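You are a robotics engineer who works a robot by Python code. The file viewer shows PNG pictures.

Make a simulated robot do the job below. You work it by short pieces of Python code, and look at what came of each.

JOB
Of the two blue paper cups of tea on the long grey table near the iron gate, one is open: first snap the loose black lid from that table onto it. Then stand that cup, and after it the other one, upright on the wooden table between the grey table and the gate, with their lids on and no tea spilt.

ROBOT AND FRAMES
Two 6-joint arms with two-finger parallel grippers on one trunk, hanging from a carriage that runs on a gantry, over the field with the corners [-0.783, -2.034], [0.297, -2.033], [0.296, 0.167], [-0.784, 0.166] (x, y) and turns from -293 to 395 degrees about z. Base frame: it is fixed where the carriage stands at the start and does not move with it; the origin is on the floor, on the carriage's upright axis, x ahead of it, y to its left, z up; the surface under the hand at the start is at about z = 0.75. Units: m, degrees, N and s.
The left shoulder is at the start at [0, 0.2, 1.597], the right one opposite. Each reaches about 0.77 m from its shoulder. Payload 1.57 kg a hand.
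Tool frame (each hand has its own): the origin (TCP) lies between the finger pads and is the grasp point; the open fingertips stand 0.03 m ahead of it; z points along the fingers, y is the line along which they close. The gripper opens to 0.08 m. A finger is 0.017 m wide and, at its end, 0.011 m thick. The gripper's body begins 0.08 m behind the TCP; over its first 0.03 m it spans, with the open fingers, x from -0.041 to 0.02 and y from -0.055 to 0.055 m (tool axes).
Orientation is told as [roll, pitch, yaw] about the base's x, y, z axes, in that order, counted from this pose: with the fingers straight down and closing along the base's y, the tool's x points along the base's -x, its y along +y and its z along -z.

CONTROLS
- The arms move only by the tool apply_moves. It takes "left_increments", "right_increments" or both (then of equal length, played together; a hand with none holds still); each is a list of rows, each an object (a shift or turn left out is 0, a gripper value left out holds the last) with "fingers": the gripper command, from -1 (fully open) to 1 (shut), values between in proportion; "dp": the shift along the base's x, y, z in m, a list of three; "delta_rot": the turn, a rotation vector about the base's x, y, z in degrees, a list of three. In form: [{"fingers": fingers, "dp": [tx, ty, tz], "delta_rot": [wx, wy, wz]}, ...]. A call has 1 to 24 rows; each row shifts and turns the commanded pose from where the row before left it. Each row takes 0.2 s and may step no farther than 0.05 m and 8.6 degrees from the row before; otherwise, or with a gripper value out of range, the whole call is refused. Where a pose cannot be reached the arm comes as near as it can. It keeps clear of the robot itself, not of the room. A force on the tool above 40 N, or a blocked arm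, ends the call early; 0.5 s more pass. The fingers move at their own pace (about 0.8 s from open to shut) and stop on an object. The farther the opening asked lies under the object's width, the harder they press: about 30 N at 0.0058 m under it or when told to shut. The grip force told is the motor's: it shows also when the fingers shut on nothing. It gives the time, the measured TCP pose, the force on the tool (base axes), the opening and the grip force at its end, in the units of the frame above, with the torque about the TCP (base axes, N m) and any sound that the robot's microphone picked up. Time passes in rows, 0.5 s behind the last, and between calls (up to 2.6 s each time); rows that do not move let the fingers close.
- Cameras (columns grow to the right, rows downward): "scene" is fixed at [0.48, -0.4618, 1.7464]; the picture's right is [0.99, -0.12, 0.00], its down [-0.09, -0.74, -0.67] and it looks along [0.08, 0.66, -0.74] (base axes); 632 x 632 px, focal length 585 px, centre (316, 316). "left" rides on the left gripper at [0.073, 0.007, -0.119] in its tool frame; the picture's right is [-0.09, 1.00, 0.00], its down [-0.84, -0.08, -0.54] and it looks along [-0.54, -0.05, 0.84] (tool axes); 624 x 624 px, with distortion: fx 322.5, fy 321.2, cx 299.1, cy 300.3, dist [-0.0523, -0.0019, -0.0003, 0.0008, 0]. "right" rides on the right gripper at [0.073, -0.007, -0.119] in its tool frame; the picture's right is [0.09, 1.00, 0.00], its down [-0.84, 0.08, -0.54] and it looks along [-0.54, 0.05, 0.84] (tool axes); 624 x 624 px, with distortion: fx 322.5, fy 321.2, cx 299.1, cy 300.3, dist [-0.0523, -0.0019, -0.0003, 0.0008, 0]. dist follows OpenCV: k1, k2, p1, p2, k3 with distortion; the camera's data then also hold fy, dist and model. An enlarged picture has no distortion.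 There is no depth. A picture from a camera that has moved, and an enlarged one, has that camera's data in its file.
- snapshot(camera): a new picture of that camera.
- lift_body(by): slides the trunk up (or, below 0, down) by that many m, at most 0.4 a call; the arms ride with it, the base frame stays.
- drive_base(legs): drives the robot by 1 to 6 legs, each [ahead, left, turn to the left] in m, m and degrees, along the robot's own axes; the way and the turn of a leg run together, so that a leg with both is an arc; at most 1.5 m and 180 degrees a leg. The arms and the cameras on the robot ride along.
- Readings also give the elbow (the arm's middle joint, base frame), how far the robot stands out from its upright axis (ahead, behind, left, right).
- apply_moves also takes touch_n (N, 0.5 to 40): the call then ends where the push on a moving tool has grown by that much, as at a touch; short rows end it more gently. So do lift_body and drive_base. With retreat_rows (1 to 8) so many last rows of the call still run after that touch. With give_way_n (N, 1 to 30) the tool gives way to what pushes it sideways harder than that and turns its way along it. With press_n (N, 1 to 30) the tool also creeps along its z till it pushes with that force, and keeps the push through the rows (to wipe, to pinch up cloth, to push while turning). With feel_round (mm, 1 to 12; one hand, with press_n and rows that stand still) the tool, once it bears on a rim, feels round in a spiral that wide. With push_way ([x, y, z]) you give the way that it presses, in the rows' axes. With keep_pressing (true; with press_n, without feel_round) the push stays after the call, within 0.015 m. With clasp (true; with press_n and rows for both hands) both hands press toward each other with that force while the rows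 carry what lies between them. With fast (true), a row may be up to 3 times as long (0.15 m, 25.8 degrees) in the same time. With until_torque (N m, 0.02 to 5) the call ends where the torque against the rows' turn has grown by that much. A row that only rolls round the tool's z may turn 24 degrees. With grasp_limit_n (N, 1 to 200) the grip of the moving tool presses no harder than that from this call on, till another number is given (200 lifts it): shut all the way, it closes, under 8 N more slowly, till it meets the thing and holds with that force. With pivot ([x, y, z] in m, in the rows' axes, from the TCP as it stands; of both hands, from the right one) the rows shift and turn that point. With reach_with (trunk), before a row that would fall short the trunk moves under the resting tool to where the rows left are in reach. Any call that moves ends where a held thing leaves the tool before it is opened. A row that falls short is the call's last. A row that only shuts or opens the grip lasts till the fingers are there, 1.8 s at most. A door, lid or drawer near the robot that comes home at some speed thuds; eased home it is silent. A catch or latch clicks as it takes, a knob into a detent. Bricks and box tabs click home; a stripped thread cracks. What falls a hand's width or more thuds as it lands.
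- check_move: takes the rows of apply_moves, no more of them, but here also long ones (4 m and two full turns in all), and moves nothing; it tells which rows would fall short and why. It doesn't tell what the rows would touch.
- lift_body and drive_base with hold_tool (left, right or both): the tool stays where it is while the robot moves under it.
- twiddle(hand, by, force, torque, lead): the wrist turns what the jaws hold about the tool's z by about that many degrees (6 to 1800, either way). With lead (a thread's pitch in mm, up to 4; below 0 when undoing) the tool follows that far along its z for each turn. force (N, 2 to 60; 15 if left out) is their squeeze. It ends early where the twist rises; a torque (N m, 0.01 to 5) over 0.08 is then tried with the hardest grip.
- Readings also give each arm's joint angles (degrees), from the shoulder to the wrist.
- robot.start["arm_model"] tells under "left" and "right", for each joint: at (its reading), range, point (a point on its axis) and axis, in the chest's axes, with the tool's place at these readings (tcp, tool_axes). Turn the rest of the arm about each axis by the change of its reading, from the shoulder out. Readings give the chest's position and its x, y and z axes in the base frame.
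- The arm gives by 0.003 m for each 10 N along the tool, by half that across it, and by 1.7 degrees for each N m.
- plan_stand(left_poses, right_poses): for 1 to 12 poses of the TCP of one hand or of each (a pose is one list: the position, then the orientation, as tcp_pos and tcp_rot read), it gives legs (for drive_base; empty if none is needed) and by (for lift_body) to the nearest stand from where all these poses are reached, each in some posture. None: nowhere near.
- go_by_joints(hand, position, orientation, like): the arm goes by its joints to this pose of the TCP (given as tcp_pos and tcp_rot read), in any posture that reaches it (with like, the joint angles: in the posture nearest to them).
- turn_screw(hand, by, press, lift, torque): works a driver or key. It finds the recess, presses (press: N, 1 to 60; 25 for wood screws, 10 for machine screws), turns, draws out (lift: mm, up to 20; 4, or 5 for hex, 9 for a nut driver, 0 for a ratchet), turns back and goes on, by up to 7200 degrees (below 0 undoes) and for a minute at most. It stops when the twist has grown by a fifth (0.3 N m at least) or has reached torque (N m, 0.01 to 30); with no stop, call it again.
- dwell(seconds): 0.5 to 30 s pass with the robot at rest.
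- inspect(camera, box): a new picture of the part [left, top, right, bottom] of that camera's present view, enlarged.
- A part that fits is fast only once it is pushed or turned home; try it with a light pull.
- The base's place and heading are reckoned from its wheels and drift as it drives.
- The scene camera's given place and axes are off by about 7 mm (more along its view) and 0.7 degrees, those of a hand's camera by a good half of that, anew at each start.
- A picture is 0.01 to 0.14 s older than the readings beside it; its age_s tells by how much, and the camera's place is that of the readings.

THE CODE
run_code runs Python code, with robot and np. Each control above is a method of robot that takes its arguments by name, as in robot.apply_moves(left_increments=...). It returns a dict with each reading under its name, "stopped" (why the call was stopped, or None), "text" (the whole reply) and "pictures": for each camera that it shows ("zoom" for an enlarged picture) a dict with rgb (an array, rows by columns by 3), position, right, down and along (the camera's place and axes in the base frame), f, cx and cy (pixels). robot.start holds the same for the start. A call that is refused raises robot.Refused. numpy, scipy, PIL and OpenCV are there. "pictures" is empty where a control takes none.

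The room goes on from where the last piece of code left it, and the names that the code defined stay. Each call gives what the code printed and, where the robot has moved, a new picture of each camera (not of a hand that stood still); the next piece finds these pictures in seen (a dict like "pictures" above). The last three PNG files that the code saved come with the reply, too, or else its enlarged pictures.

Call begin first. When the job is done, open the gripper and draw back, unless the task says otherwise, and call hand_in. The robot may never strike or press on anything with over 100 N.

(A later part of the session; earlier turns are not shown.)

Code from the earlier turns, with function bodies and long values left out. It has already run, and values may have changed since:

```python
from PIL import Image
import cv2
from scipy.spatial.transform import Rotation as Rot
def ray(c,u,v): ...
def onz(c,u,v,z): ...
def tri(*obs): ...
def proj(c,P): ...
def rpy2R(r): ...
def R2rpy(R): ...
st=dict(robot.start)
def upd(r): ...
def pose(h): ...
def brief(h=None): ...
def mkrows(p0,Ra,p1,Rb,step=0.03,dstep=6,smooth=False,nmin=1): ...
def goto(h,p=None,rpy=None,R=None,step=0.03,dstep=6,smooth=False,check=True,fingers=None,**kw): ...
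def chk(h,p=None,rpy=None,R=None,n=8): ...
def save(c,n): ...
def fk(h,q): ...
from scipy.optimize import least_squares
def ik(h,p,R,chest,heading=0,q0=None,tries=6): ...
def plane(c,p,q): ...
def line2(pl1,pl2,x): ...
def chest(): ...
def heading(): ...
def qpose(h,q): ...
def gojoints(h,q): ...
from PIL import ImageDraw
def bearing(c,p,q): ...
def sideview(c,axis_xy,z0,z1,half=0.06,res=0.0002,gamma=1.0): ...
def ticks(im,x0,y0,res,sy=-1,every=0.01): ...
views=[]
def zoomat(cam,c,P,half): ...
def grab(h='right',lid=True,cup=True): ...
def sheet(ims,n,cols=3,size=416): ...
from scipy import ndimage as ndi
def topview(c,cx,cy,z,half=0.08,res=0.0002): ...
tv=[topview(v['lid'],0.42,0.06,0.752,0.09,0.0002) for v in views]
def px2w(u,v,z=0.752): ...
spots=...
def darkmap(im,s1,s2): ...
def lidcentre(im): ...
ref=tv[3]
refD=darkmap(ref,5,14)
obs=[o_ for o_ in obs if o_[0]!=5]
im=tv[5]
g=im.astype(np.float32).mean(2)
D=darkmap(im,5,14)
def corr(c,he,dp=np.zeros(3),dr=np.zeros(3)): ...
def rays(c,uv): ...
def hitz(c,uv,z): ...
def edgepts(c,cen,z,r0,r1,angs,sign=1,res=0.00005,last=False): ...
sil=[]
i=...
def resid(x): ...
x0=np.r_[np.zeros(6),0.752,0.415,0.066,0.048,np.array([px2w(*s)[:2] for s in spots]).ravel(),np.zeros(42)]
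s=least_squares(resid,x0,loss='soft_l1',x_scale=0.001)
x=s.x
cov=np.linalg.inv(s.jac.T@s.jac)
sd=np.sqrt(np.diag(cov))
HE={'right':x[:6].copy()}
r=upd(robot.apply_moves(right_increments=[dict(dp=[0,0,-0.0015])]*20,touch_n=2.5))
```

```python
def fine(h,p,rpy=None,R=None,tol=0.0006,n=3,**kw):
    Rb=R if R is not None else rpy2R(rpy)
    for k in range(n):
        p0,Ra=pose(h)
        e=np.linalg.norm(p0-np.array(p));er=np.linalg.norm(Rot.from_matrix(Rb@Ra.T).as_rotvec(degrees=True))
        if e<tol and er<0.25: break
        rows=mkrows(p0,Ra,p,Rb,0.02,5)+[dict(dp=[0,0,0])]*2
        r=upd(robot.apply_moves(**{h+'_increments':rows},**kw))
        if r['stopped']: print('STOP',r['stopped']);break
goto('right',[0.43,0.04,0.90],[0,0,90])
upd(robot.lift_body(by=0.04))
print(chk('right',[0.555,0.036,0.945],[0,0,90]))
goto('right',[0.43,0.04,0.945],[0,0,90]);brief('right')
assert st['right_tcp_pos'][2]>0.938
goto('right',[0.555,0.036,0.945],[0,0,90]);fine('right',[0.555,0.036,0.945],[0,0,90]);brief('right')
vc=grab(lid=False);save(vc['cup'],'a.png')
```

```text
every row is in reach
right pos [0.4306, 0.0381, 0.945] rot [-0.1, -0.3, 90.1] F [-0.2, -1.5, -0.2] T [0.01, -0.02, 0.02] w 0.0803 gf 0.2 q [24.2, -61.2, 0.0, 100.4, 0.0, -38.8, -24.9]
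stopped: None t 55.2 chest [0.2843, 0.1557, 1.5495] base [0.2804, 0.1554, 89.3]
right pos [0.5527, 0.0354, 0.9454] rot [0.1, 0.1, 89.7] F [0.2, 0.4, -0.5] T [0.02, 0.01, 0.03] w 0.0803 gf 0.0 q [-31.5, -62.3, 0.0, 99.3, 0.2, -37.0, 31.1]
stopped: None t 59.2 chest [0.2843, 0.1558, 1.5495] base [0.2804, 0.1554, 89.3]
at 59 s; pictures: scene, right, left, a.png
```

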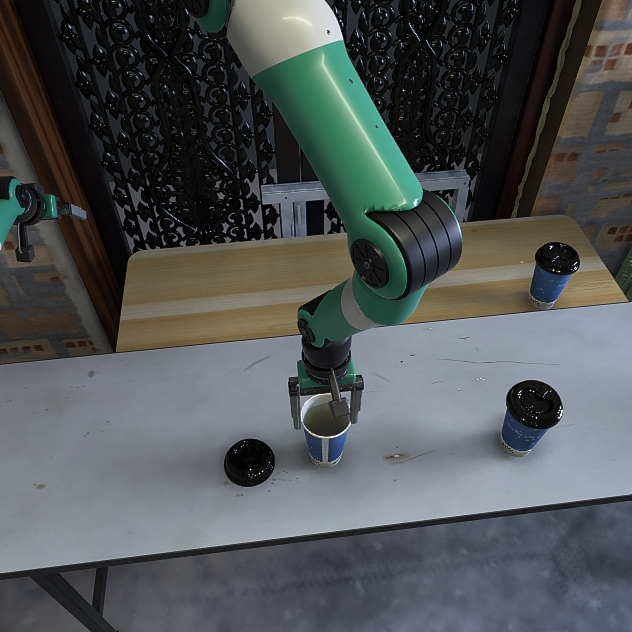

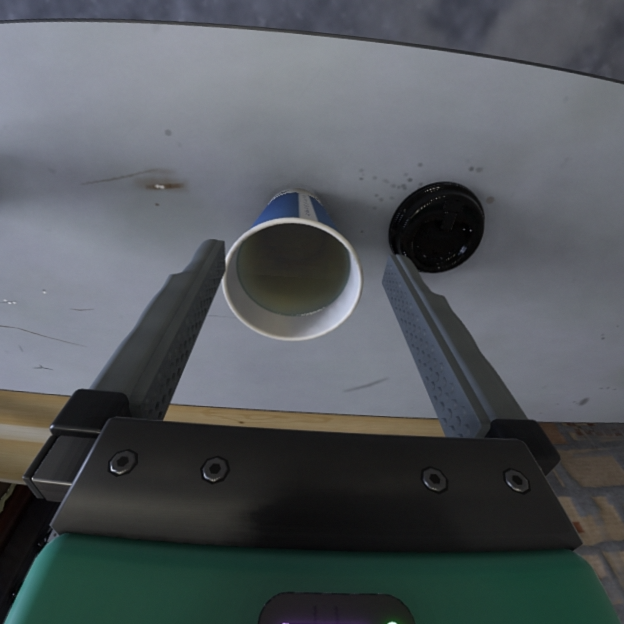

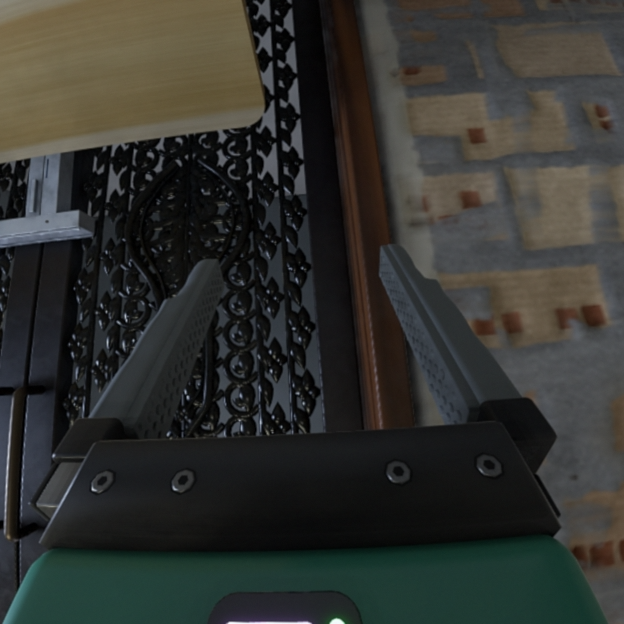

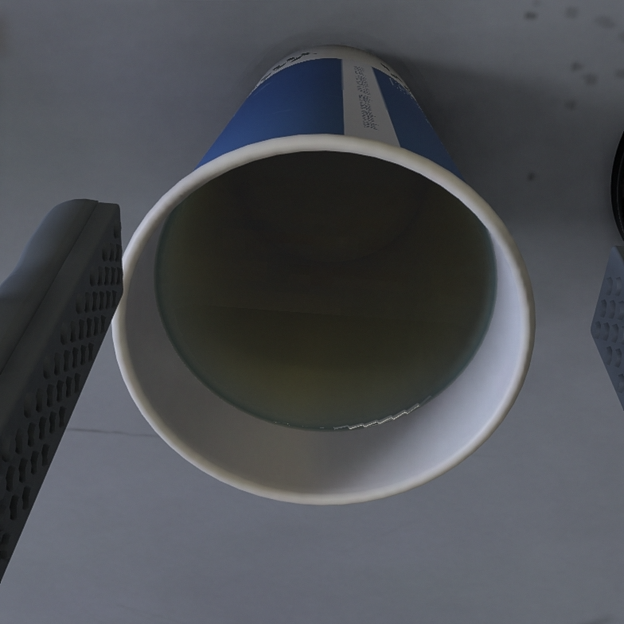

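```python
def fitcirc(P):
    A=np.c_[2*P[:,:2],np.ones(len(P))];b=(P[:,:2]**2).sum(1);s=np.linalg.lstsq(A,b,rcond=None)[0]
    x0=np.r_[s[:2],np.sqrt(s[2]+s[:2]@s[:2])]
    return least_squares(lambda x:(np.linalg.norm(P[:,:2]-x[:2],axis=1)-x[2])/0.0002,x0,loss='cauchy').x
def ridgepts(c,cen,z,r0,r1,angs,res=0.00005):
    g=c['rgb'].astype(np.float32);g=g[...,0]*1.5-g[...,2]*0.5;out=[];rs=np.arange(r0,r1,res)
    for a in angs:
        P=np.c_[cen[0]+rs*np.cos(a),cen[1]+rs*np.sin(a),np.full_like(rs,z)];uv=proj(c,P)
        if uv.min()<2 or uv.max()>g.shape[0]-3: continue
        pr=ndi.map_coordinates(g,[uv[:,1],uv[:,0]],order=1);d=-ndi.gaussian_filter1d(pr,4,order=1)
        # outermost strong fall
        pk=[k for k in range(1,len(d)-1) if d[k]>d[k-1] and d[k]>=d[k+1] and d[k]>0.35*d.max()]
        if pk: out.append(uv[pk[-1]])
    return np.array(out)
cv_=[corr(v['cup'],HE['right']) for v in (views[0],views[1],views[3],vc)]
rimp=[ridgepts(c,[0.556,0.056],0.885,0.038,0.053,np.radians(np.arange(0,360,6))) for c in cv_]
for z in (0.88,0.885,0.89):
    print(z,[fitcirc(hitz(c,p,z)) for c,p in zip(cv_,rimp)])
def rimres(x,cs,ps):
    r=[]
    for c,p in zip(cs,ps):
        P=hitz(c,p,x[2]);o,d=rays(c,p);rad=P[:,:2]-x[:2];rr=np.linalg.norm(rad,axis=1);n=rad/rr[:,None]
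        t=(d[:,:2]*n).sum(1)/np.abs(d[:,2])
        r+=list((rr-x[3]-0.0015*np.sqrt(1+t*t))/0.0003)
    return np.array(r)
s=least_squares(rimres,[0.556,0.056,0.885,0.0435],args=(cv_,rimp),loss='cauchy',x_scale=0.001);print(s.x,np.median(np.abs(s.fun)))
RIM=s.x.copy()
for c,p in zip(cv_,rimp):
    s=least_squares(lambda y:rimres(np.r_[y[:3],RIM[3]],[c],[p]),RIM[:3],loss='cauchy',x_scale=0.001);print(s.x)
ims=[]
for c,p in zip(cv_,rimp):
    I=Image.fromarray(c['rgb']);D=ImageDraw.Draw(I)
    for u,v in p: D.ellipse([u-1.5,v-1.5,u+1.5,v+1.5],fill='red')
    ims.append(I)
sheet(ims,'a.png',2,520)
```

```text
0.88 [array([0.5611, 0.0682, 0.0458]), array([0.5618, 0.0557, 0.0511]), array([0.5597, 0.0547, 0.0515]), array([0.5533, 0.0582, 0.051 ])]
0.885 [array([0.5598, 0.0667, 0.0449]), array([0.5584, 0.0542, 0.0498]), array([0.5544, 0.0548, 0.0502]), array([0.5535, 0.0556, 0.0496])]
0.89 [array([0.5585, 0.0653, 0.0441]), array([0.554 , 0.0548, 0.0473]), array([0.5485, 0.0541, 0.0479]), array([0.5534, 0.0537, 0.0485])]
[0.556  0.0588 0.8861 0.0439] 11.921880201244718
[0.5578 0.0582 0.8832]
[0.556  0.0587 0.8862]
[0.5361 0.0554 0.902 ]
[0.554  0.048  0.9004]
at 59 s; pictures: a.png
```

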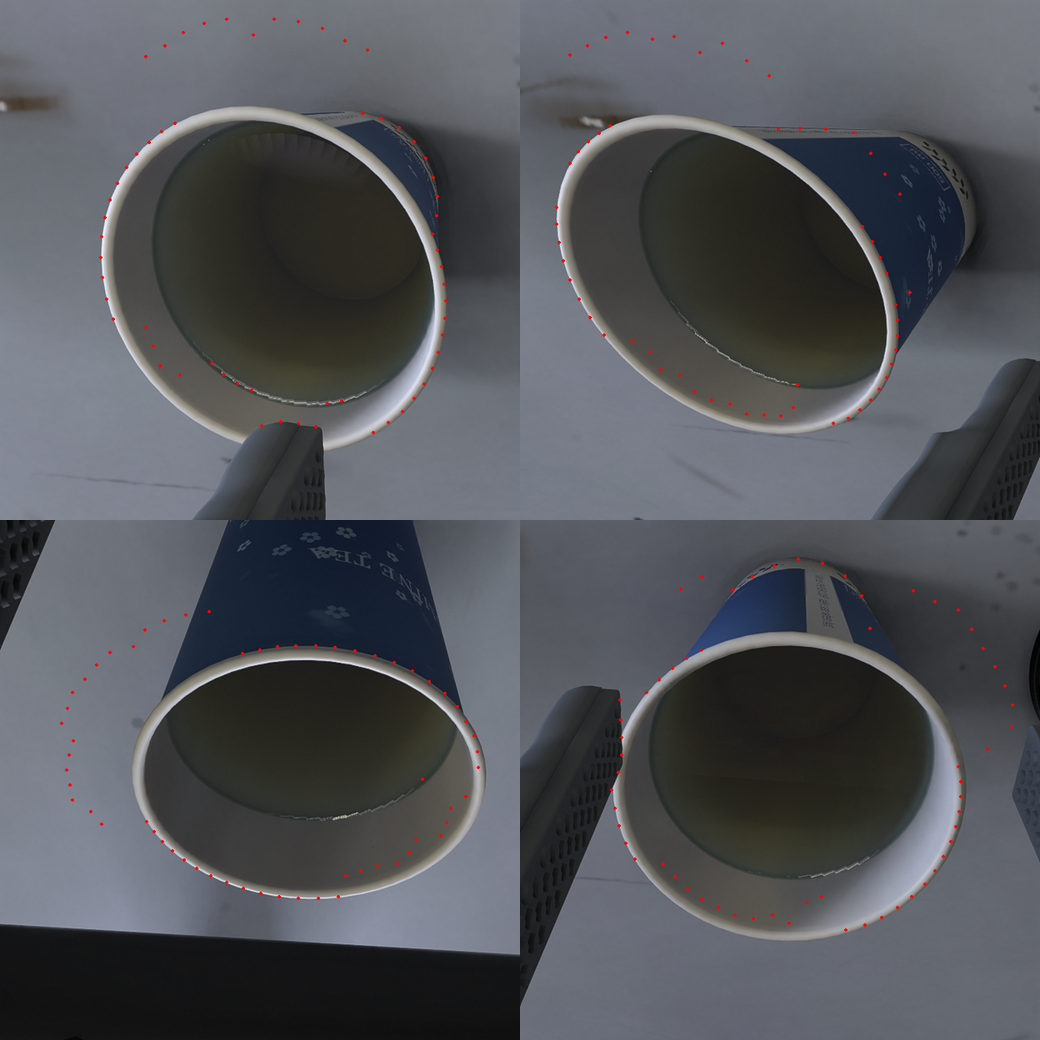

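```python
cen=[0.559,0.070]
for it,(r0,r1) in enumerate(((0.039,0.051),(0.042,0.0485))):
    rimp=[ridgepts(c,cen,0.885 if it==0 else RIM[2],r0,r1,np.radians(np.arange(0,360,6))) for c in cv_]
    s=least_squares(rimres,[*cen,0.885,0.0435],args=(cv_,rimp),loss='cauchy',x_scale=0.001);print(s.x,np.median(np.abs(s.fun)))
    RIM=s.x.copy();cen=RIM[:2]
for c,p in zip(cv_,rimp):
    s=least_squares(lambda y:rimres(np.r_[y[:3],RIM[3]],[c],[p]),RIM[:3],loss='cauchy',x_scale=0.001);print(s.x)
ims=[]
for c,p in zip(cv_,rimp):
    I=Image.fromarray(c['rgb']);D=ImageDraw.Draw(I)
    for u,v in p: D.ellipse([u-1.5,v-1.5,u+1.5,v+1.5],fill='red')
    ims.append(I)
sheet(ims,'a.png',2,520)
```

```text
[0.5596 0.0662 0.8853 0.0432] 0.8381862191154524
[0.5595 0.0661 0.8854 0.0432] 0.8187320644279106
[0.5595 0.0666 0.8866]
[0.5581 0.0654 0.8866]
[0.5593 0.0662 0.8857]
[0.5593 0.0661 0.8851]
at 59 s; pictures: a.png
```

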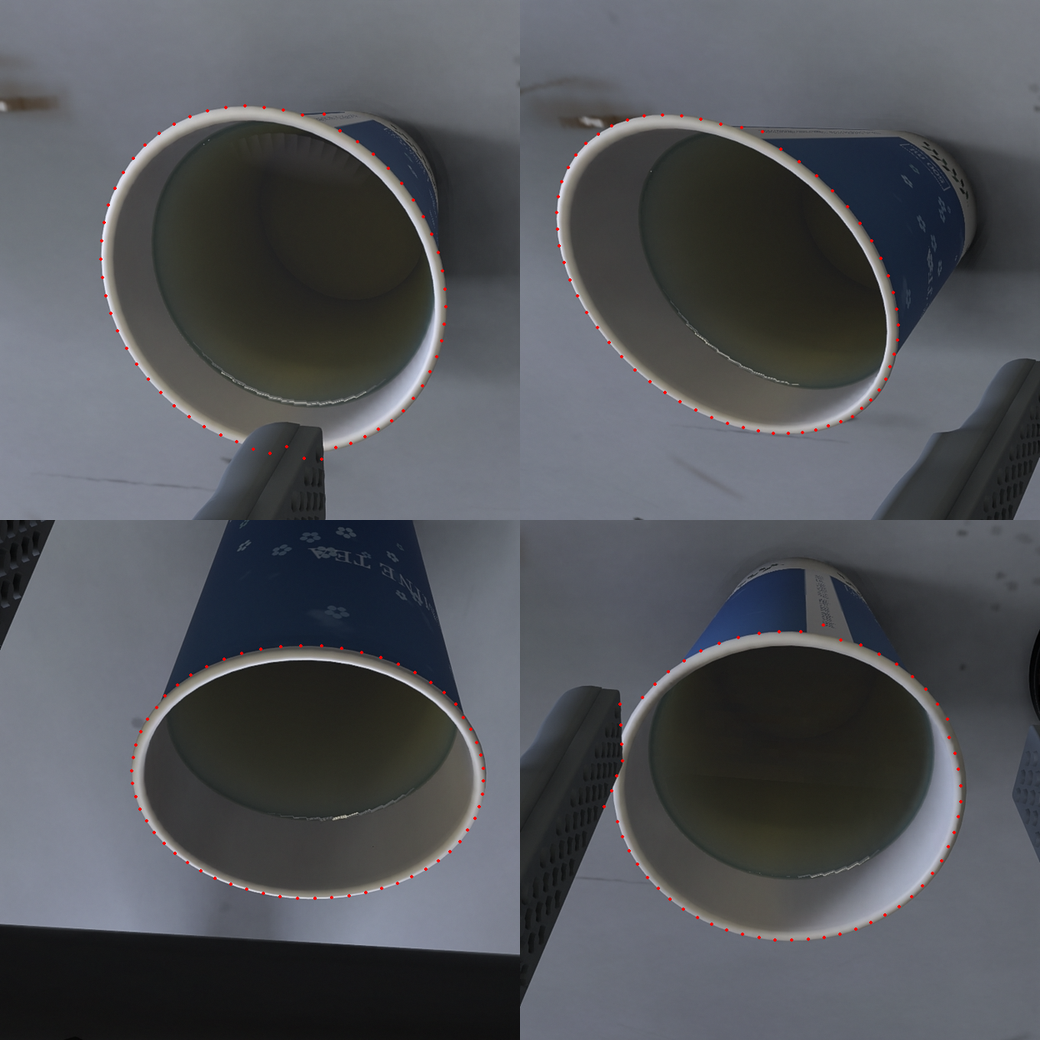

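```python
CUP=np.array([0.5594,0.0661,0.8854]);LID=np.array([0.416,0.0655,0.76])
goto('right',[0.43,0.044,0.945],[0,0,90]);goto('right',[0.416,0.044,0.87],[0,0,90])
upd(robot.lift_body(by=-0.035));brief('right')
goto('right',[0.416,0.044,0.812],[0,0,90],smooth=True,step=0.01);brief('right')
for k in range(3):
    fine('right',[0.416,0.044,0.812],[0,0,90],n=1);print(st['right_tcp_pos'],st['right_tcp_rot'])
upd(robot.dwell(seconds=1));print(st['right_tcp_pos'],st['right_tcp_rot'])
v=grab(cup=False);save(v['lid'],'a.png')
def lidfit(c,cen,z,amax=110):
    a0=np.arctan2(*(c['position'][:2]-np.array(cen[:2]))[[1,0]])
    p=edgepts(c,cen,z,0.044,0.052,a0+np.radians(np.arange(-amax,amax+1,6)))
    return fitcirc(hitz(c,p,z)),p
c=corr(v['lid'],HE['right']);print(lidfit(c,LID,0.7523,90)[0])
ticks(topview(c,0.416,0.06,st['right_tcp_pos'][2]-0.03,0.07,0.0002),0.346,0.13,0.0002).save('b.png')
```

```text
right pos [0.4161, 0.046, 0.8352] rot [0.3, 0.1, 89.6] F [-0.3, 0.0, 0.6] T [-0.01, 0.01, -0.02] w 0.0803 gf 0.0 q [31.1, -47.2, 0.0, 73.2, 0.4, -26.2, -31.8]
stopped: None t 63.1 chest [0.2833, 0.1556, 1.5171] base [0.2804, 0.1554, 89.3]
right pos [0.414, 0.0444, 0.8124] rot [-0.2, 0.3, 90.2] F [0.2, 0.4, -0.2] T [-0.01, 0.0, 0.0] w 0.0803 gf 0.0 q [31.6, -42.1, 0.0, 62.1, -0.7, -20.1, -31.7]
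stopped: None t 64.4 chest [0.2833, 0.1556, 1.5171] base [0.2804, 0.1554, 89.3]
[0.4169, 0.0437, 0.8129] [-0.2, 0.3, 90.2]
[0.4162, 0.0451, 0.8105] [0.2, -0.5, 89.7]
[0.4175, 0.0414, 0.8117] [0.3, 0.2, 90.3]
[0.4175, 0.0414, 0.8116] [0.3, 0.2, 90.3]
[0.4152 0.0655 0.0471]
at 67 s; pictures: scene, right, left, a.png, b.png
```

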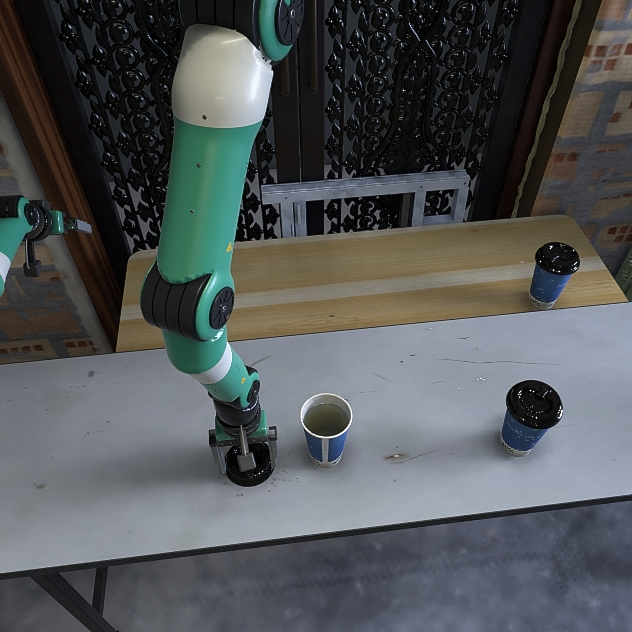

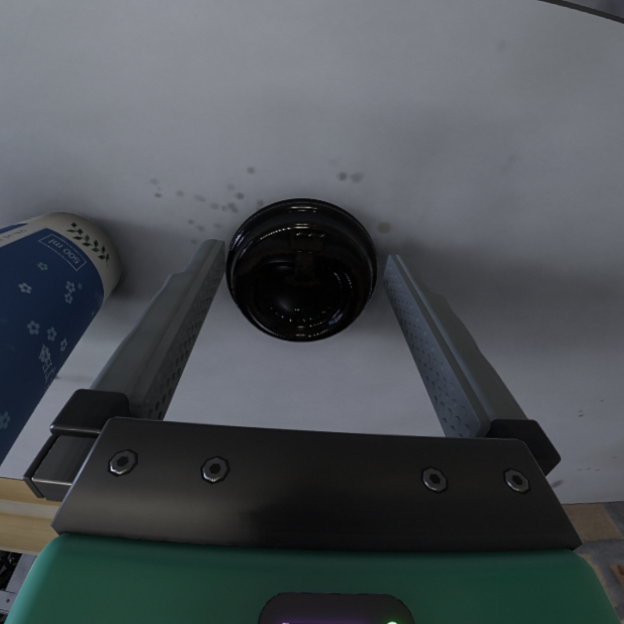

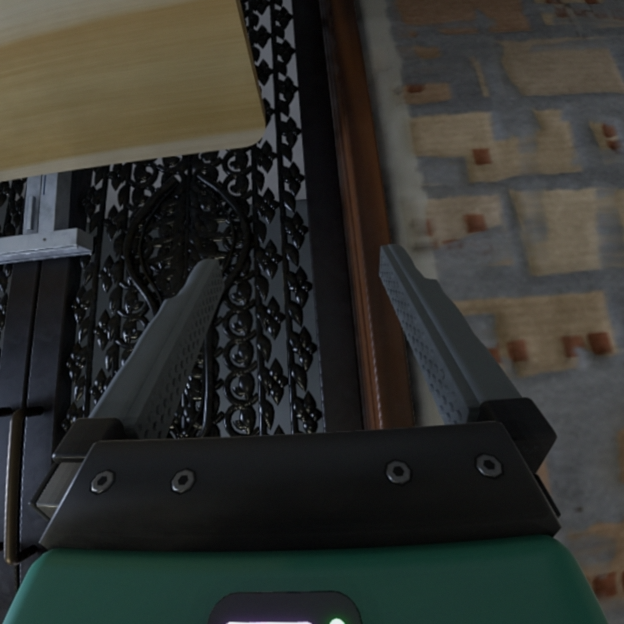

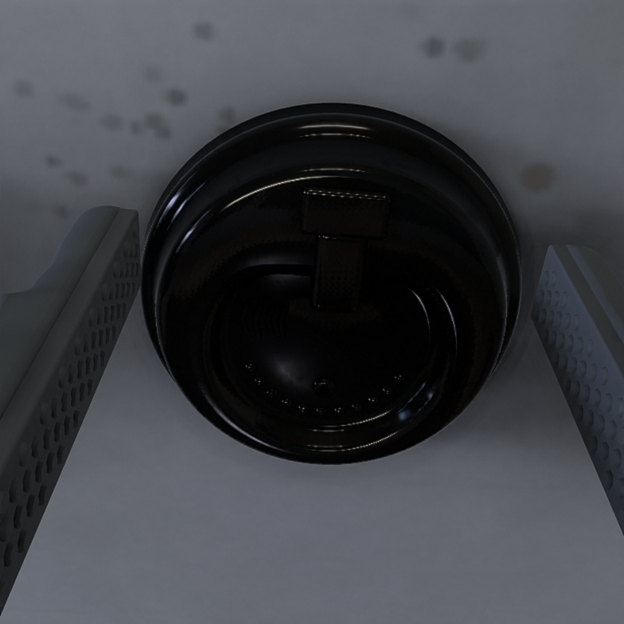

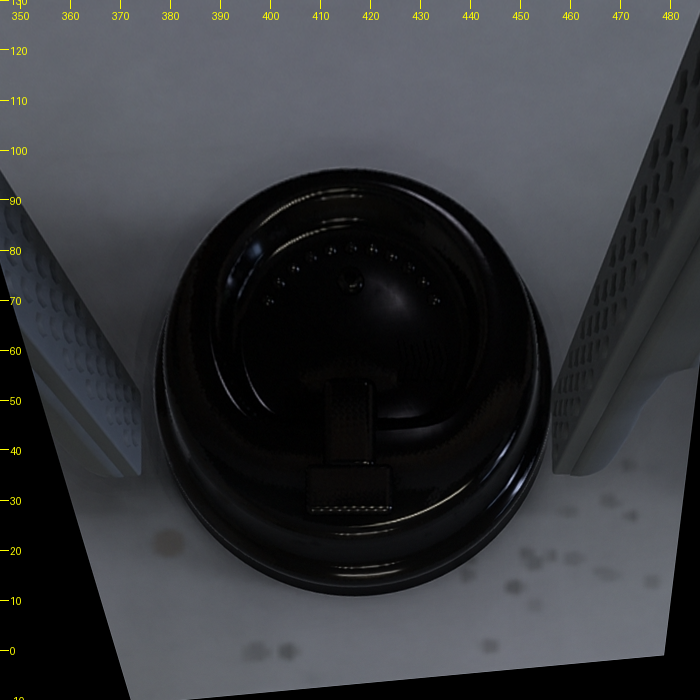

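```python
p0,_=pose('right');d=np.array([-0.0005,0.0015,0.7927-p0[2]])
r=upd(robot.apply_moves(right_increments=[dict(dp=(d/10).tolist())]*10+[dict(dp=[0,0,0])]*2,touch_n=3));brief('right')
v=grab(cup=False);save(v['lid'],'a.png')
c=corr(v['lid'],HE['right']);print(lidfit(c,LID,0.7523,70)[0])
ticks(topview(c,0.416,0.06,st['right_tcp_pos'][2]-0.03,0.07,0.0002,)  ,0.346,0.13,0.0002).save('b.png')
```

```text
right pos [0.4163, 0.0456, 0.7943] rot [0.3, 0.2, 90.3] F [-0.3, -0.6, 0.5] T [-0.05, 0.02, 0.0] w 0.0803 gf 0.0 q [30.7, -36.9, 0.0, 51.9, 0.8, -15.2, -32.3]
stopped: None t 70.0 chest [0.2833, 0.1556, 1.5171] base [0.2804, 0.1554, 89.3]
[0.4159 0.0658 0.0473]
at 70 s; pictures: scene, right, a.png, b.png
```

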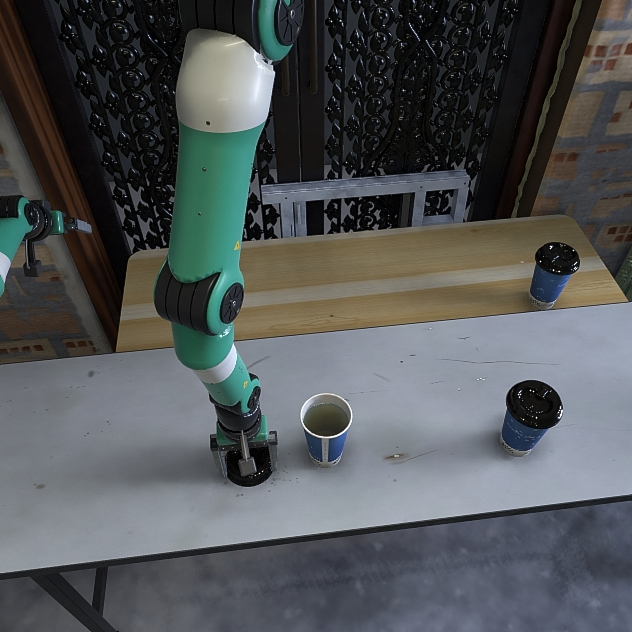

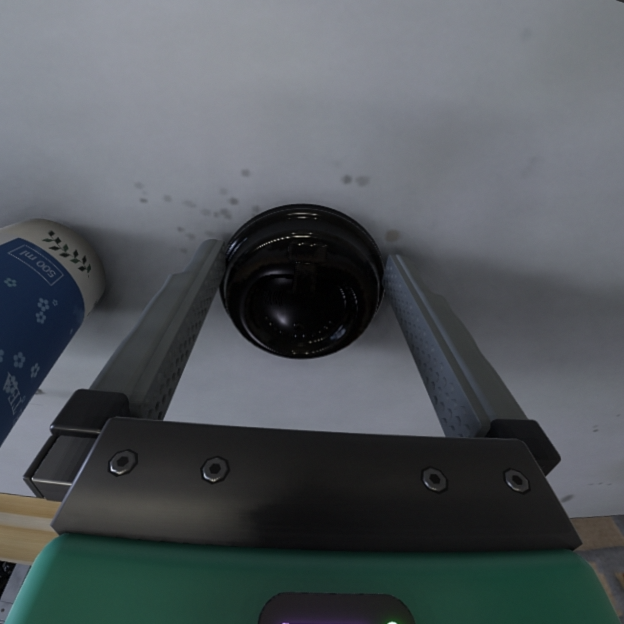

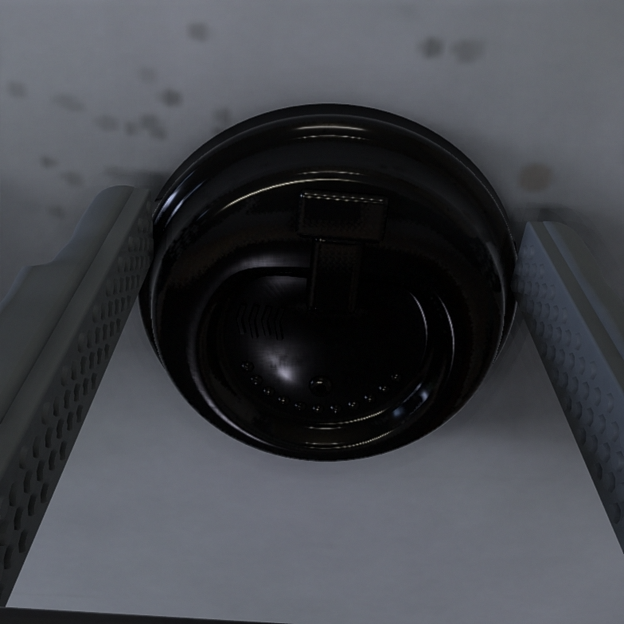

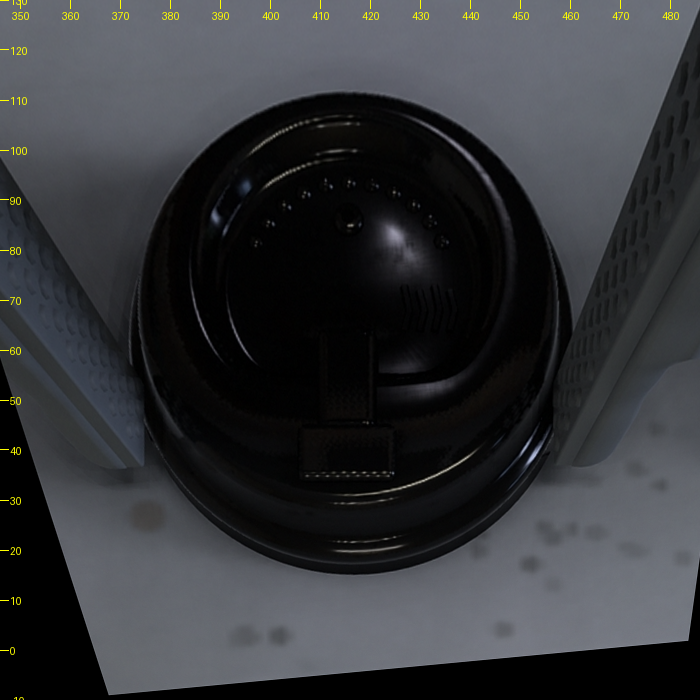

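```python
Z0=[dict(dp=[0,0,0])]
r=upd(robot.apply_moves(right_increments=[dict(dp=[0,0,-0.0008])]+Z0,touch_n=3));brief('right')
r=upd(robot.apply_moves(right_increments=[dict(fingers=1)]+Z0*5,grasp_limit_n=5));brief('right')
v=grab(cup=False);save(v['lid'],'a.png')
c=corr(v['lid'],HE['right']);print(lidfit(c,LID,0.7523,60)[0])
```

```text
right pos [0.4157, 0.0447, 0.7937] rot [0.3, 0.2, 90.3] F [0.7, 0.2, 0.2] T [0.0, 0.02, -0.02] w 0.0803 gf 0.0 q [30.7, -36.6, 0.0, 51.3, 0.8, -14.9, -32.3]
stopped: None t 70.6 chest [0.2833, 0.1556, 1.5171] base [0.2804, 0.1554, 89.3]
right pos [0.4158, 0.0451, 0.794] rot [0.3, 0.1, 90.3] F [0.8, 0.8, 4.2] T [0.03, 0.01, -0.05] w 0.0751 gf 4.9 q [31.1, -36.7, 0.0, 51.2, 0.8, -14.7, -32.6]
stopped: None t 72.7 chest [0.2834, 0.1556, 1.5171] base [0.2804, 0.1554, 89.3]
[0.4144 0.0674 0.047 ]
at 73 s; pictures: scene, right, a.png
```

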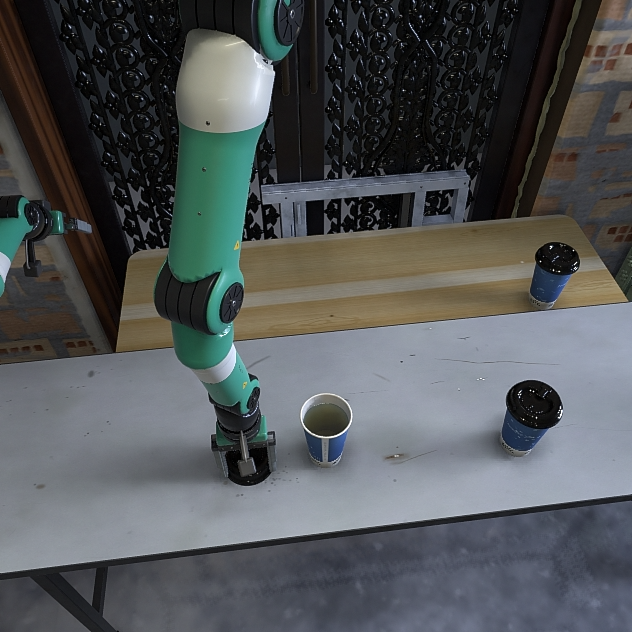

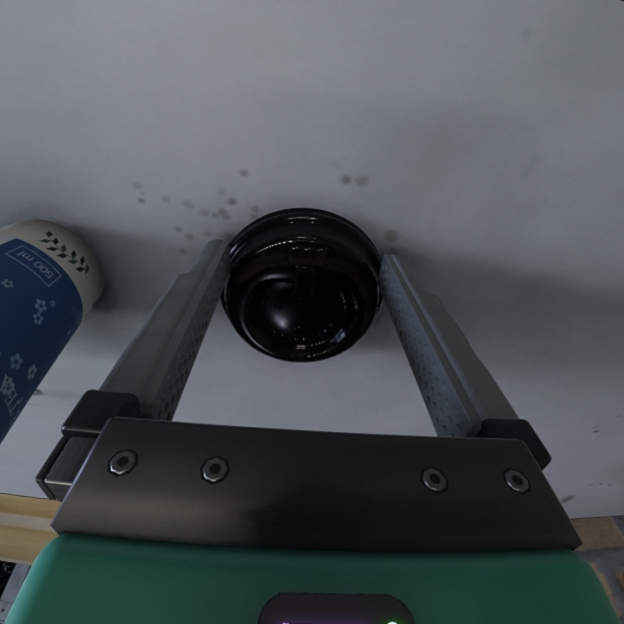

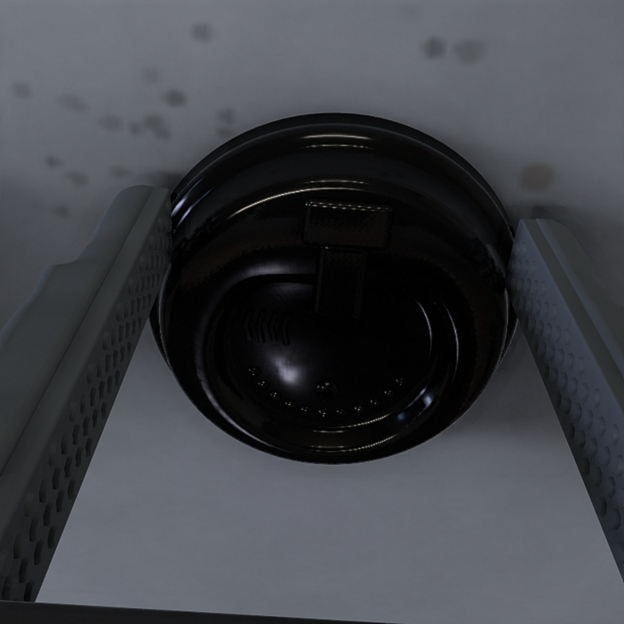

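```python
vg=v
r=upd(robot.apply_moves(right_increments=[dict(dp=[0,0,0.0025])]*6+Z0*2));brief('right')
upd(robot.dwell(seconds=2));brief('right')
BOX=[205,185,405,385]
z1=robot.inspect(camera='right',box=BOX)['pictures']['zoom'];save(z1,'a.png')
zs=robot.inspect(camera='scene',box=[197,410,302,515])['pictures']['zoom'];save(zs,'b.png')
```

```text
right pos [0.4143, 0.0451, 0.7959] rot [0.3, 0.2, 90.3] F [-0.3, -0.1, 0.7] T [0.01, 0.04, -0.01] w 0.0675 gf 0.1 q [31.1, -37.5, 0.0, 53.2, 0.7, -15.9, -32.5]
stopped: stopped in row 4 (right hand): the held thing left the tool; the commanded pose is now the measured one t 73.8 chest [0.2833, 0.1556, 1.5171] base [0.2804, 0.1554, 89.3]
right pos [0.4143, 0.0449, 0.7957] rot [0.3, 0.2, 90.3] F [0.4, -0.3, 0.0] T [-0.02, 0.02, 0.03] w 0.0348 gf 0.1 q [31.1, -37.5, 0.0, 53.1, 0.7, -15.8, -32.5]
stopped: None t 75.8 chest [0.2833, 0.1556, 1.5171] base [0.2804, 0.1554, 89.3]
at 76 s; pictures: scene, right, a.png, b.png
```

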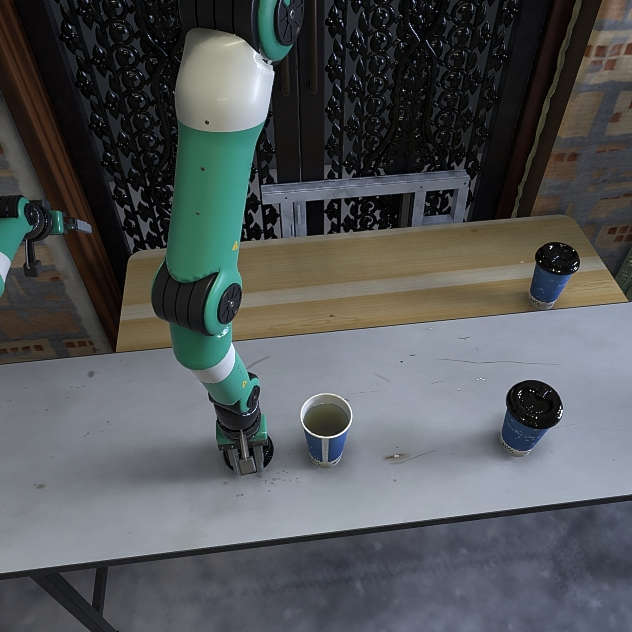

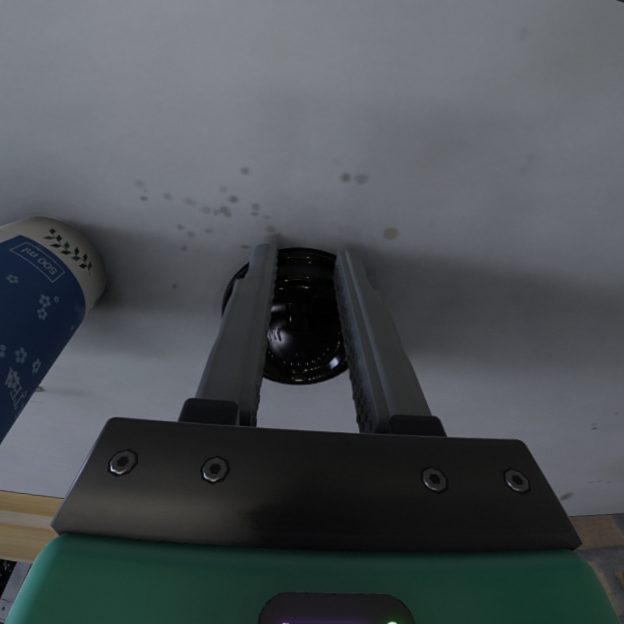

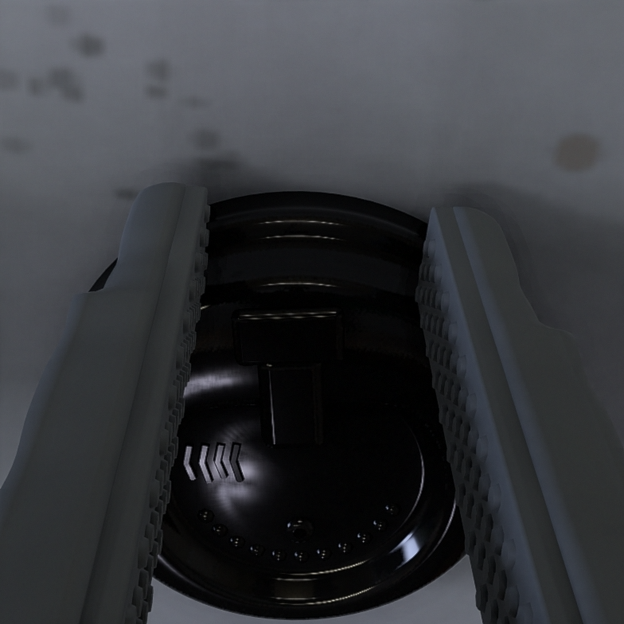

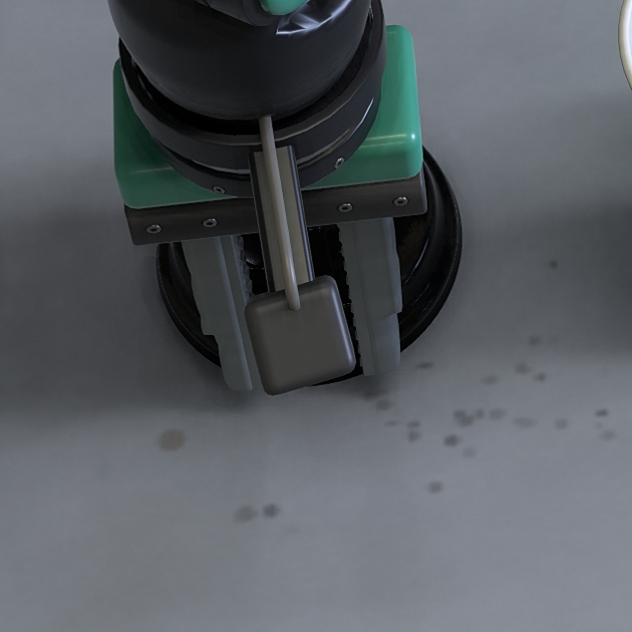

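```python
r=upd(robot.apply_moves(right_increments=[dict(fingers=-1)]+Z0*3));brief('right')
def camtool(c,h='right'):
    # tool pose implied by the camera's own data
    return c['position']
def look_lid(guess,amax=60,z=0.7523):
    c0=robot.snapshot(camera='right')['pictures']['right']
    zc=zoomat('right',c0,np.r_[guess[:2],0.76],0.07);c=corr(zc,HE['right'])
    g=np.array(guess[:2],float)
    for k in range(3):
        a0=np.arctan2(*(c['position'][:2]-g)[[1,0]])
        w=(0.008,0.004,0.002)[k]
        p=edgepts(c,g,z,0.0475-w,0.0475+w,a0+np.radians(np.arange(-amax,amax+1,5)))
        P=hitz(c,p,z)
        g=least_squares(lambda x:(np.linalg.norm(P[:,:2]-x,axis=1)-0.0475)/0.0002,g,loss='cauchy',x_scale=0.001).x
    return g,c
g,c=look_lid([0.415,0.092]);print(g,c['position'])
ticks(topview(c,0.416,0.08,0.7523,0.07,0.0002),0.346,0.15,0.0002).save('b.png')
```

```text
right pos [0.4143, 0.0449, 0.7957] rot [0.3, 0.2, 90.3] F [0.2, -0.5, 0.2] T [-0.01, -0.01, 0.02] w 0.0803 gf 0.1 q [31.1, -37.5, 0.0, 53.1, 0.7, -15.8, -32.5]
stopped: None t 79.4 chest [0.2833, 0.1556, 1.5171] base [0.2804, 0.1554, 89.3]
[0.4156 0.0923] [ 0.4248 -0.0267  0.9143]
at 79 s; pictures: scene, right, b.png
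```

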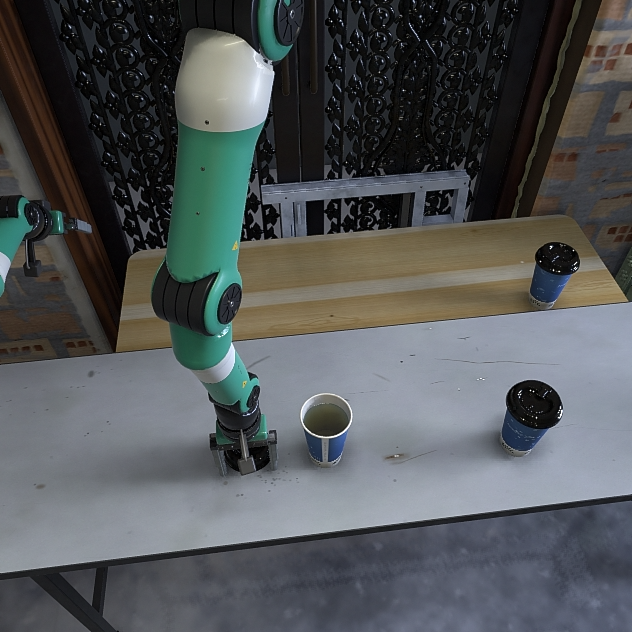

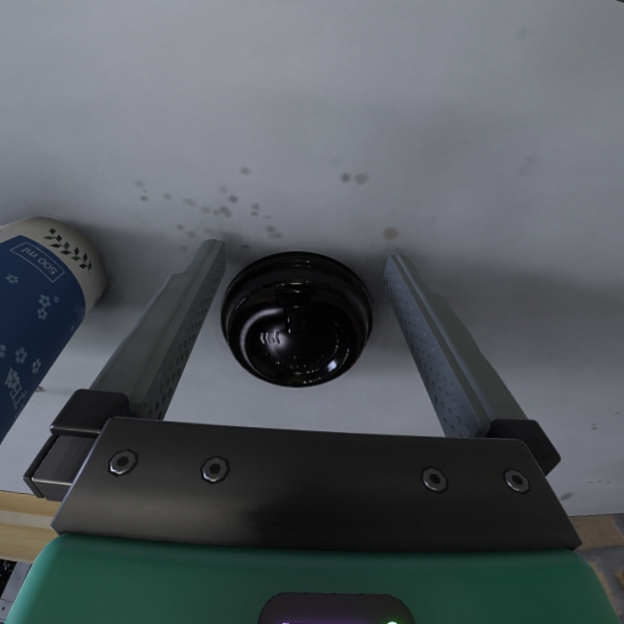

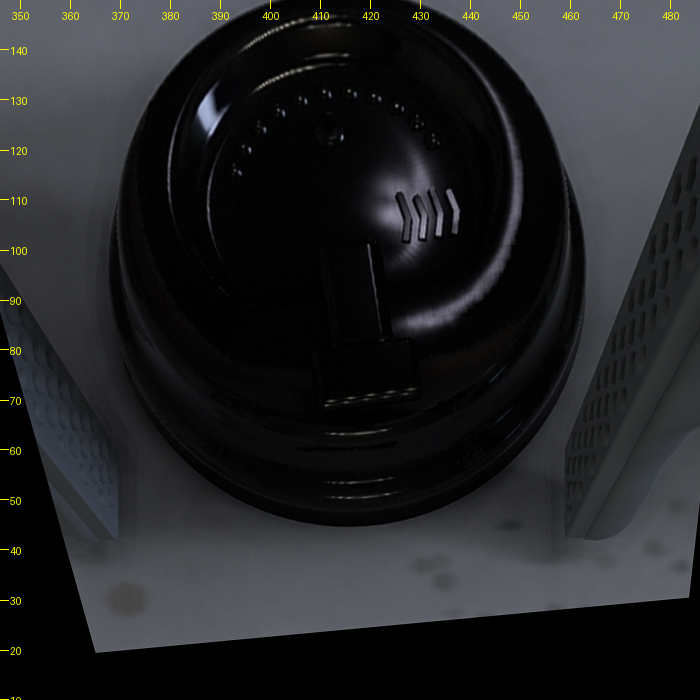

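```python
r=upd(robot.apply_moves(right_increments=[dict(dp=[0.0002,0.005,-0.0001])]*5+Z0,touch_n=3))
g0=g.copy()
for k in range(9):
    g,c=look_lid(g)
    print(k,'tcp',st['right_tcp_pos'],'cam',c['position'],'lid',g,'off %.1f'%((g[1]-c['position'][1]-0.0715)*1000),'F',st['right_wrist_force'])
    if g[1]-g0[1]>0.0025: break
    r=upd(robot.apply_moves(right_increments=[dict(dp=[0,0.001,0])]*2+Z0*2,touch_n=3))
    if r['stopped']: print(r['stopped']);break
save(c,'a.png')
```

```text
0 tcp [0.4154, 0.0709, 0.796] cam [ 0.4255 -0.0017  0.9134] lid [0.4152 0.0929] off 23.1 F [0.0, 0.0, 0.4]
1 tcp [0.4169, 0.0732, 0.7962] cam [0.4253 0.0011 0.9145] lid [0.415  0.0937] off 21.1 F [-0.1, 0.4, -0.3]
2 tcp [0.4175, 0.0737, 0.7956] cam [0.426  0.002  0.9137] lid [0.4154 0.0934] off 19.9 F [-0.6, 0.0, 0.2]
3 tcp [0.4165, 0.0762, 0.7953] cam [0.4251 0.0043 0.9121] lid [0.4154 0.0928] off 17.0 F [-0.9, 0.5, -0.3]
4 tcp [0.4173, 0.0789, 0.7962] cam [0.4263 0.0067 0.9142] lid [0.4167 0.0939] off 15.6 F [-0.2, -0.5, 0.0]
5 tcp [0.4165, 0.0801, 0.7966] cam [0.4254 0.0093 0.9134] lid [0.4159 0.0964] off 15.6 F [0.6, 0.0, -0.2]
at 86 s; pictures: scene, right, a.png
```

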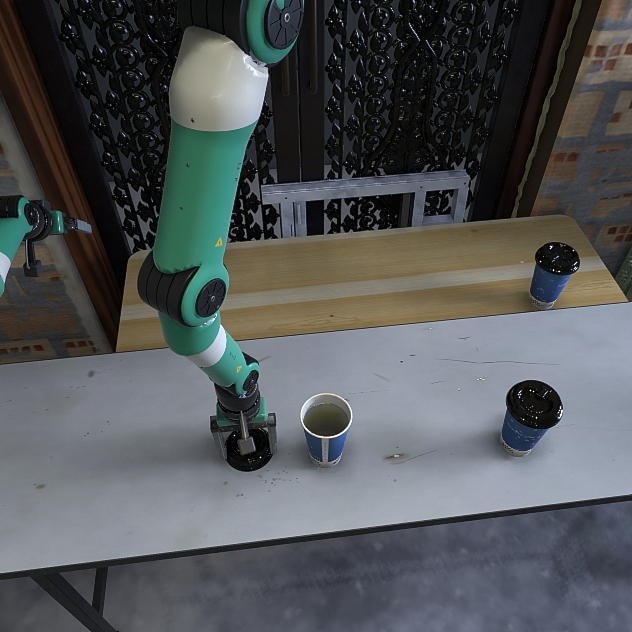

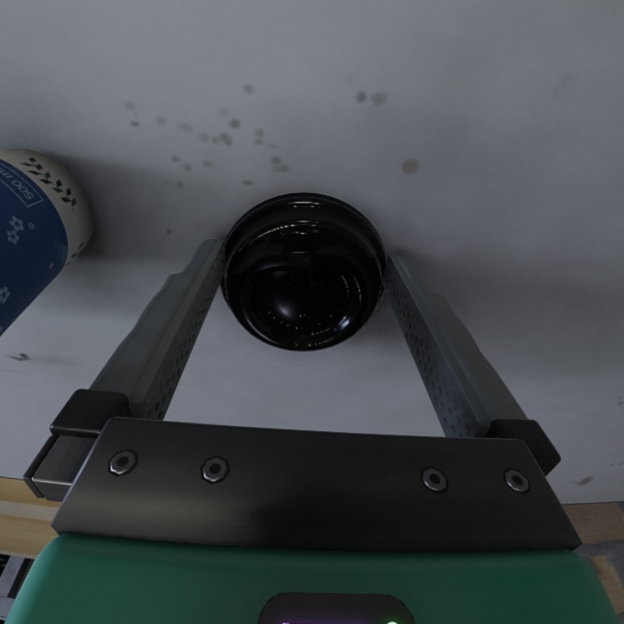

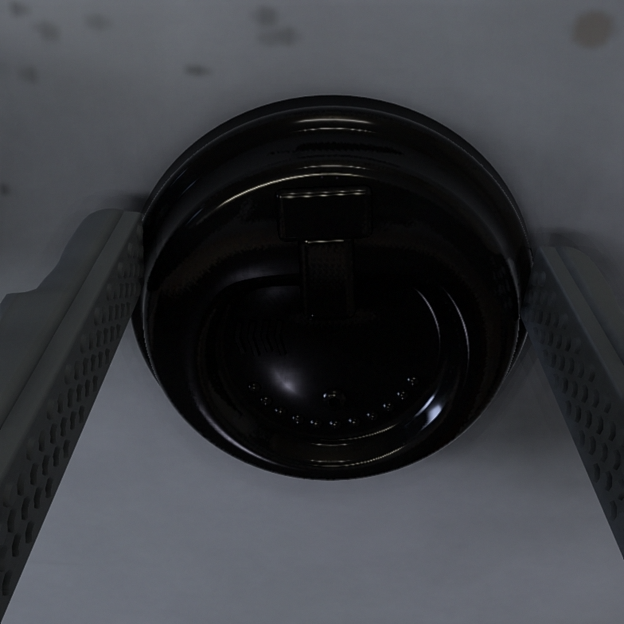

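```python
r=upd(robot.apply_moves(right_increments=[dict(dp=[0,0.001,0])]*3+Z0*2,touch_n=3))
def rep(tag):
    global g,c
    g,c=look_lid(g,z=0.7523+max(0,ZL))
    print(tag,'tcp',st['right_tcp_pos'],'cam',c['position'],'lid',g,'off %.1f'%((g[1]-c['position'][1]-0.0715)*1000),'F',st['right_wrist_force'],'w',st['right_width'],st['right_grip_force'],st['stopped'])
ZL=0;rep('pushed')
r=upd(robot.apply_moves(right_increments=[dict(fingers=1)]+Z0*5,grasp_limit_n=2.5));rep('gripped')
upd(robot.dwell(seconds=1.5));rep('wait')
z0=robot.inspect(camera='right',box=[205,170,405,370])['pictures']['zoom'];save(z0,'a.png')
```

```text
pushed tcp [0.4172, 0.0833, 0.7956] cam [0.4254 0.0118 0.9138] lid [0.4155 0.0989] off 15.6 F [-0.5, -0.1, -0.1] w 0.0803 0.0 None
gripped tcp [0.4172, 0.0834, 0.7956] cam [0.4255 0.0119 0.9137] lid [0.4156 0.0989] off 15.5 F [-0.5, 0.2, -0.5] w 0.0792 3.6 None
wait tcp [0.4172, 0.0834, 0.7956] cam [0.4255 0.0119 0.9137] lid [0.4156 0.0989] off 15.5 F [0.0, -0.3, -0.4] w 0.0792 3.0 None
at 90 s; pictures: scene, right, a.png
```

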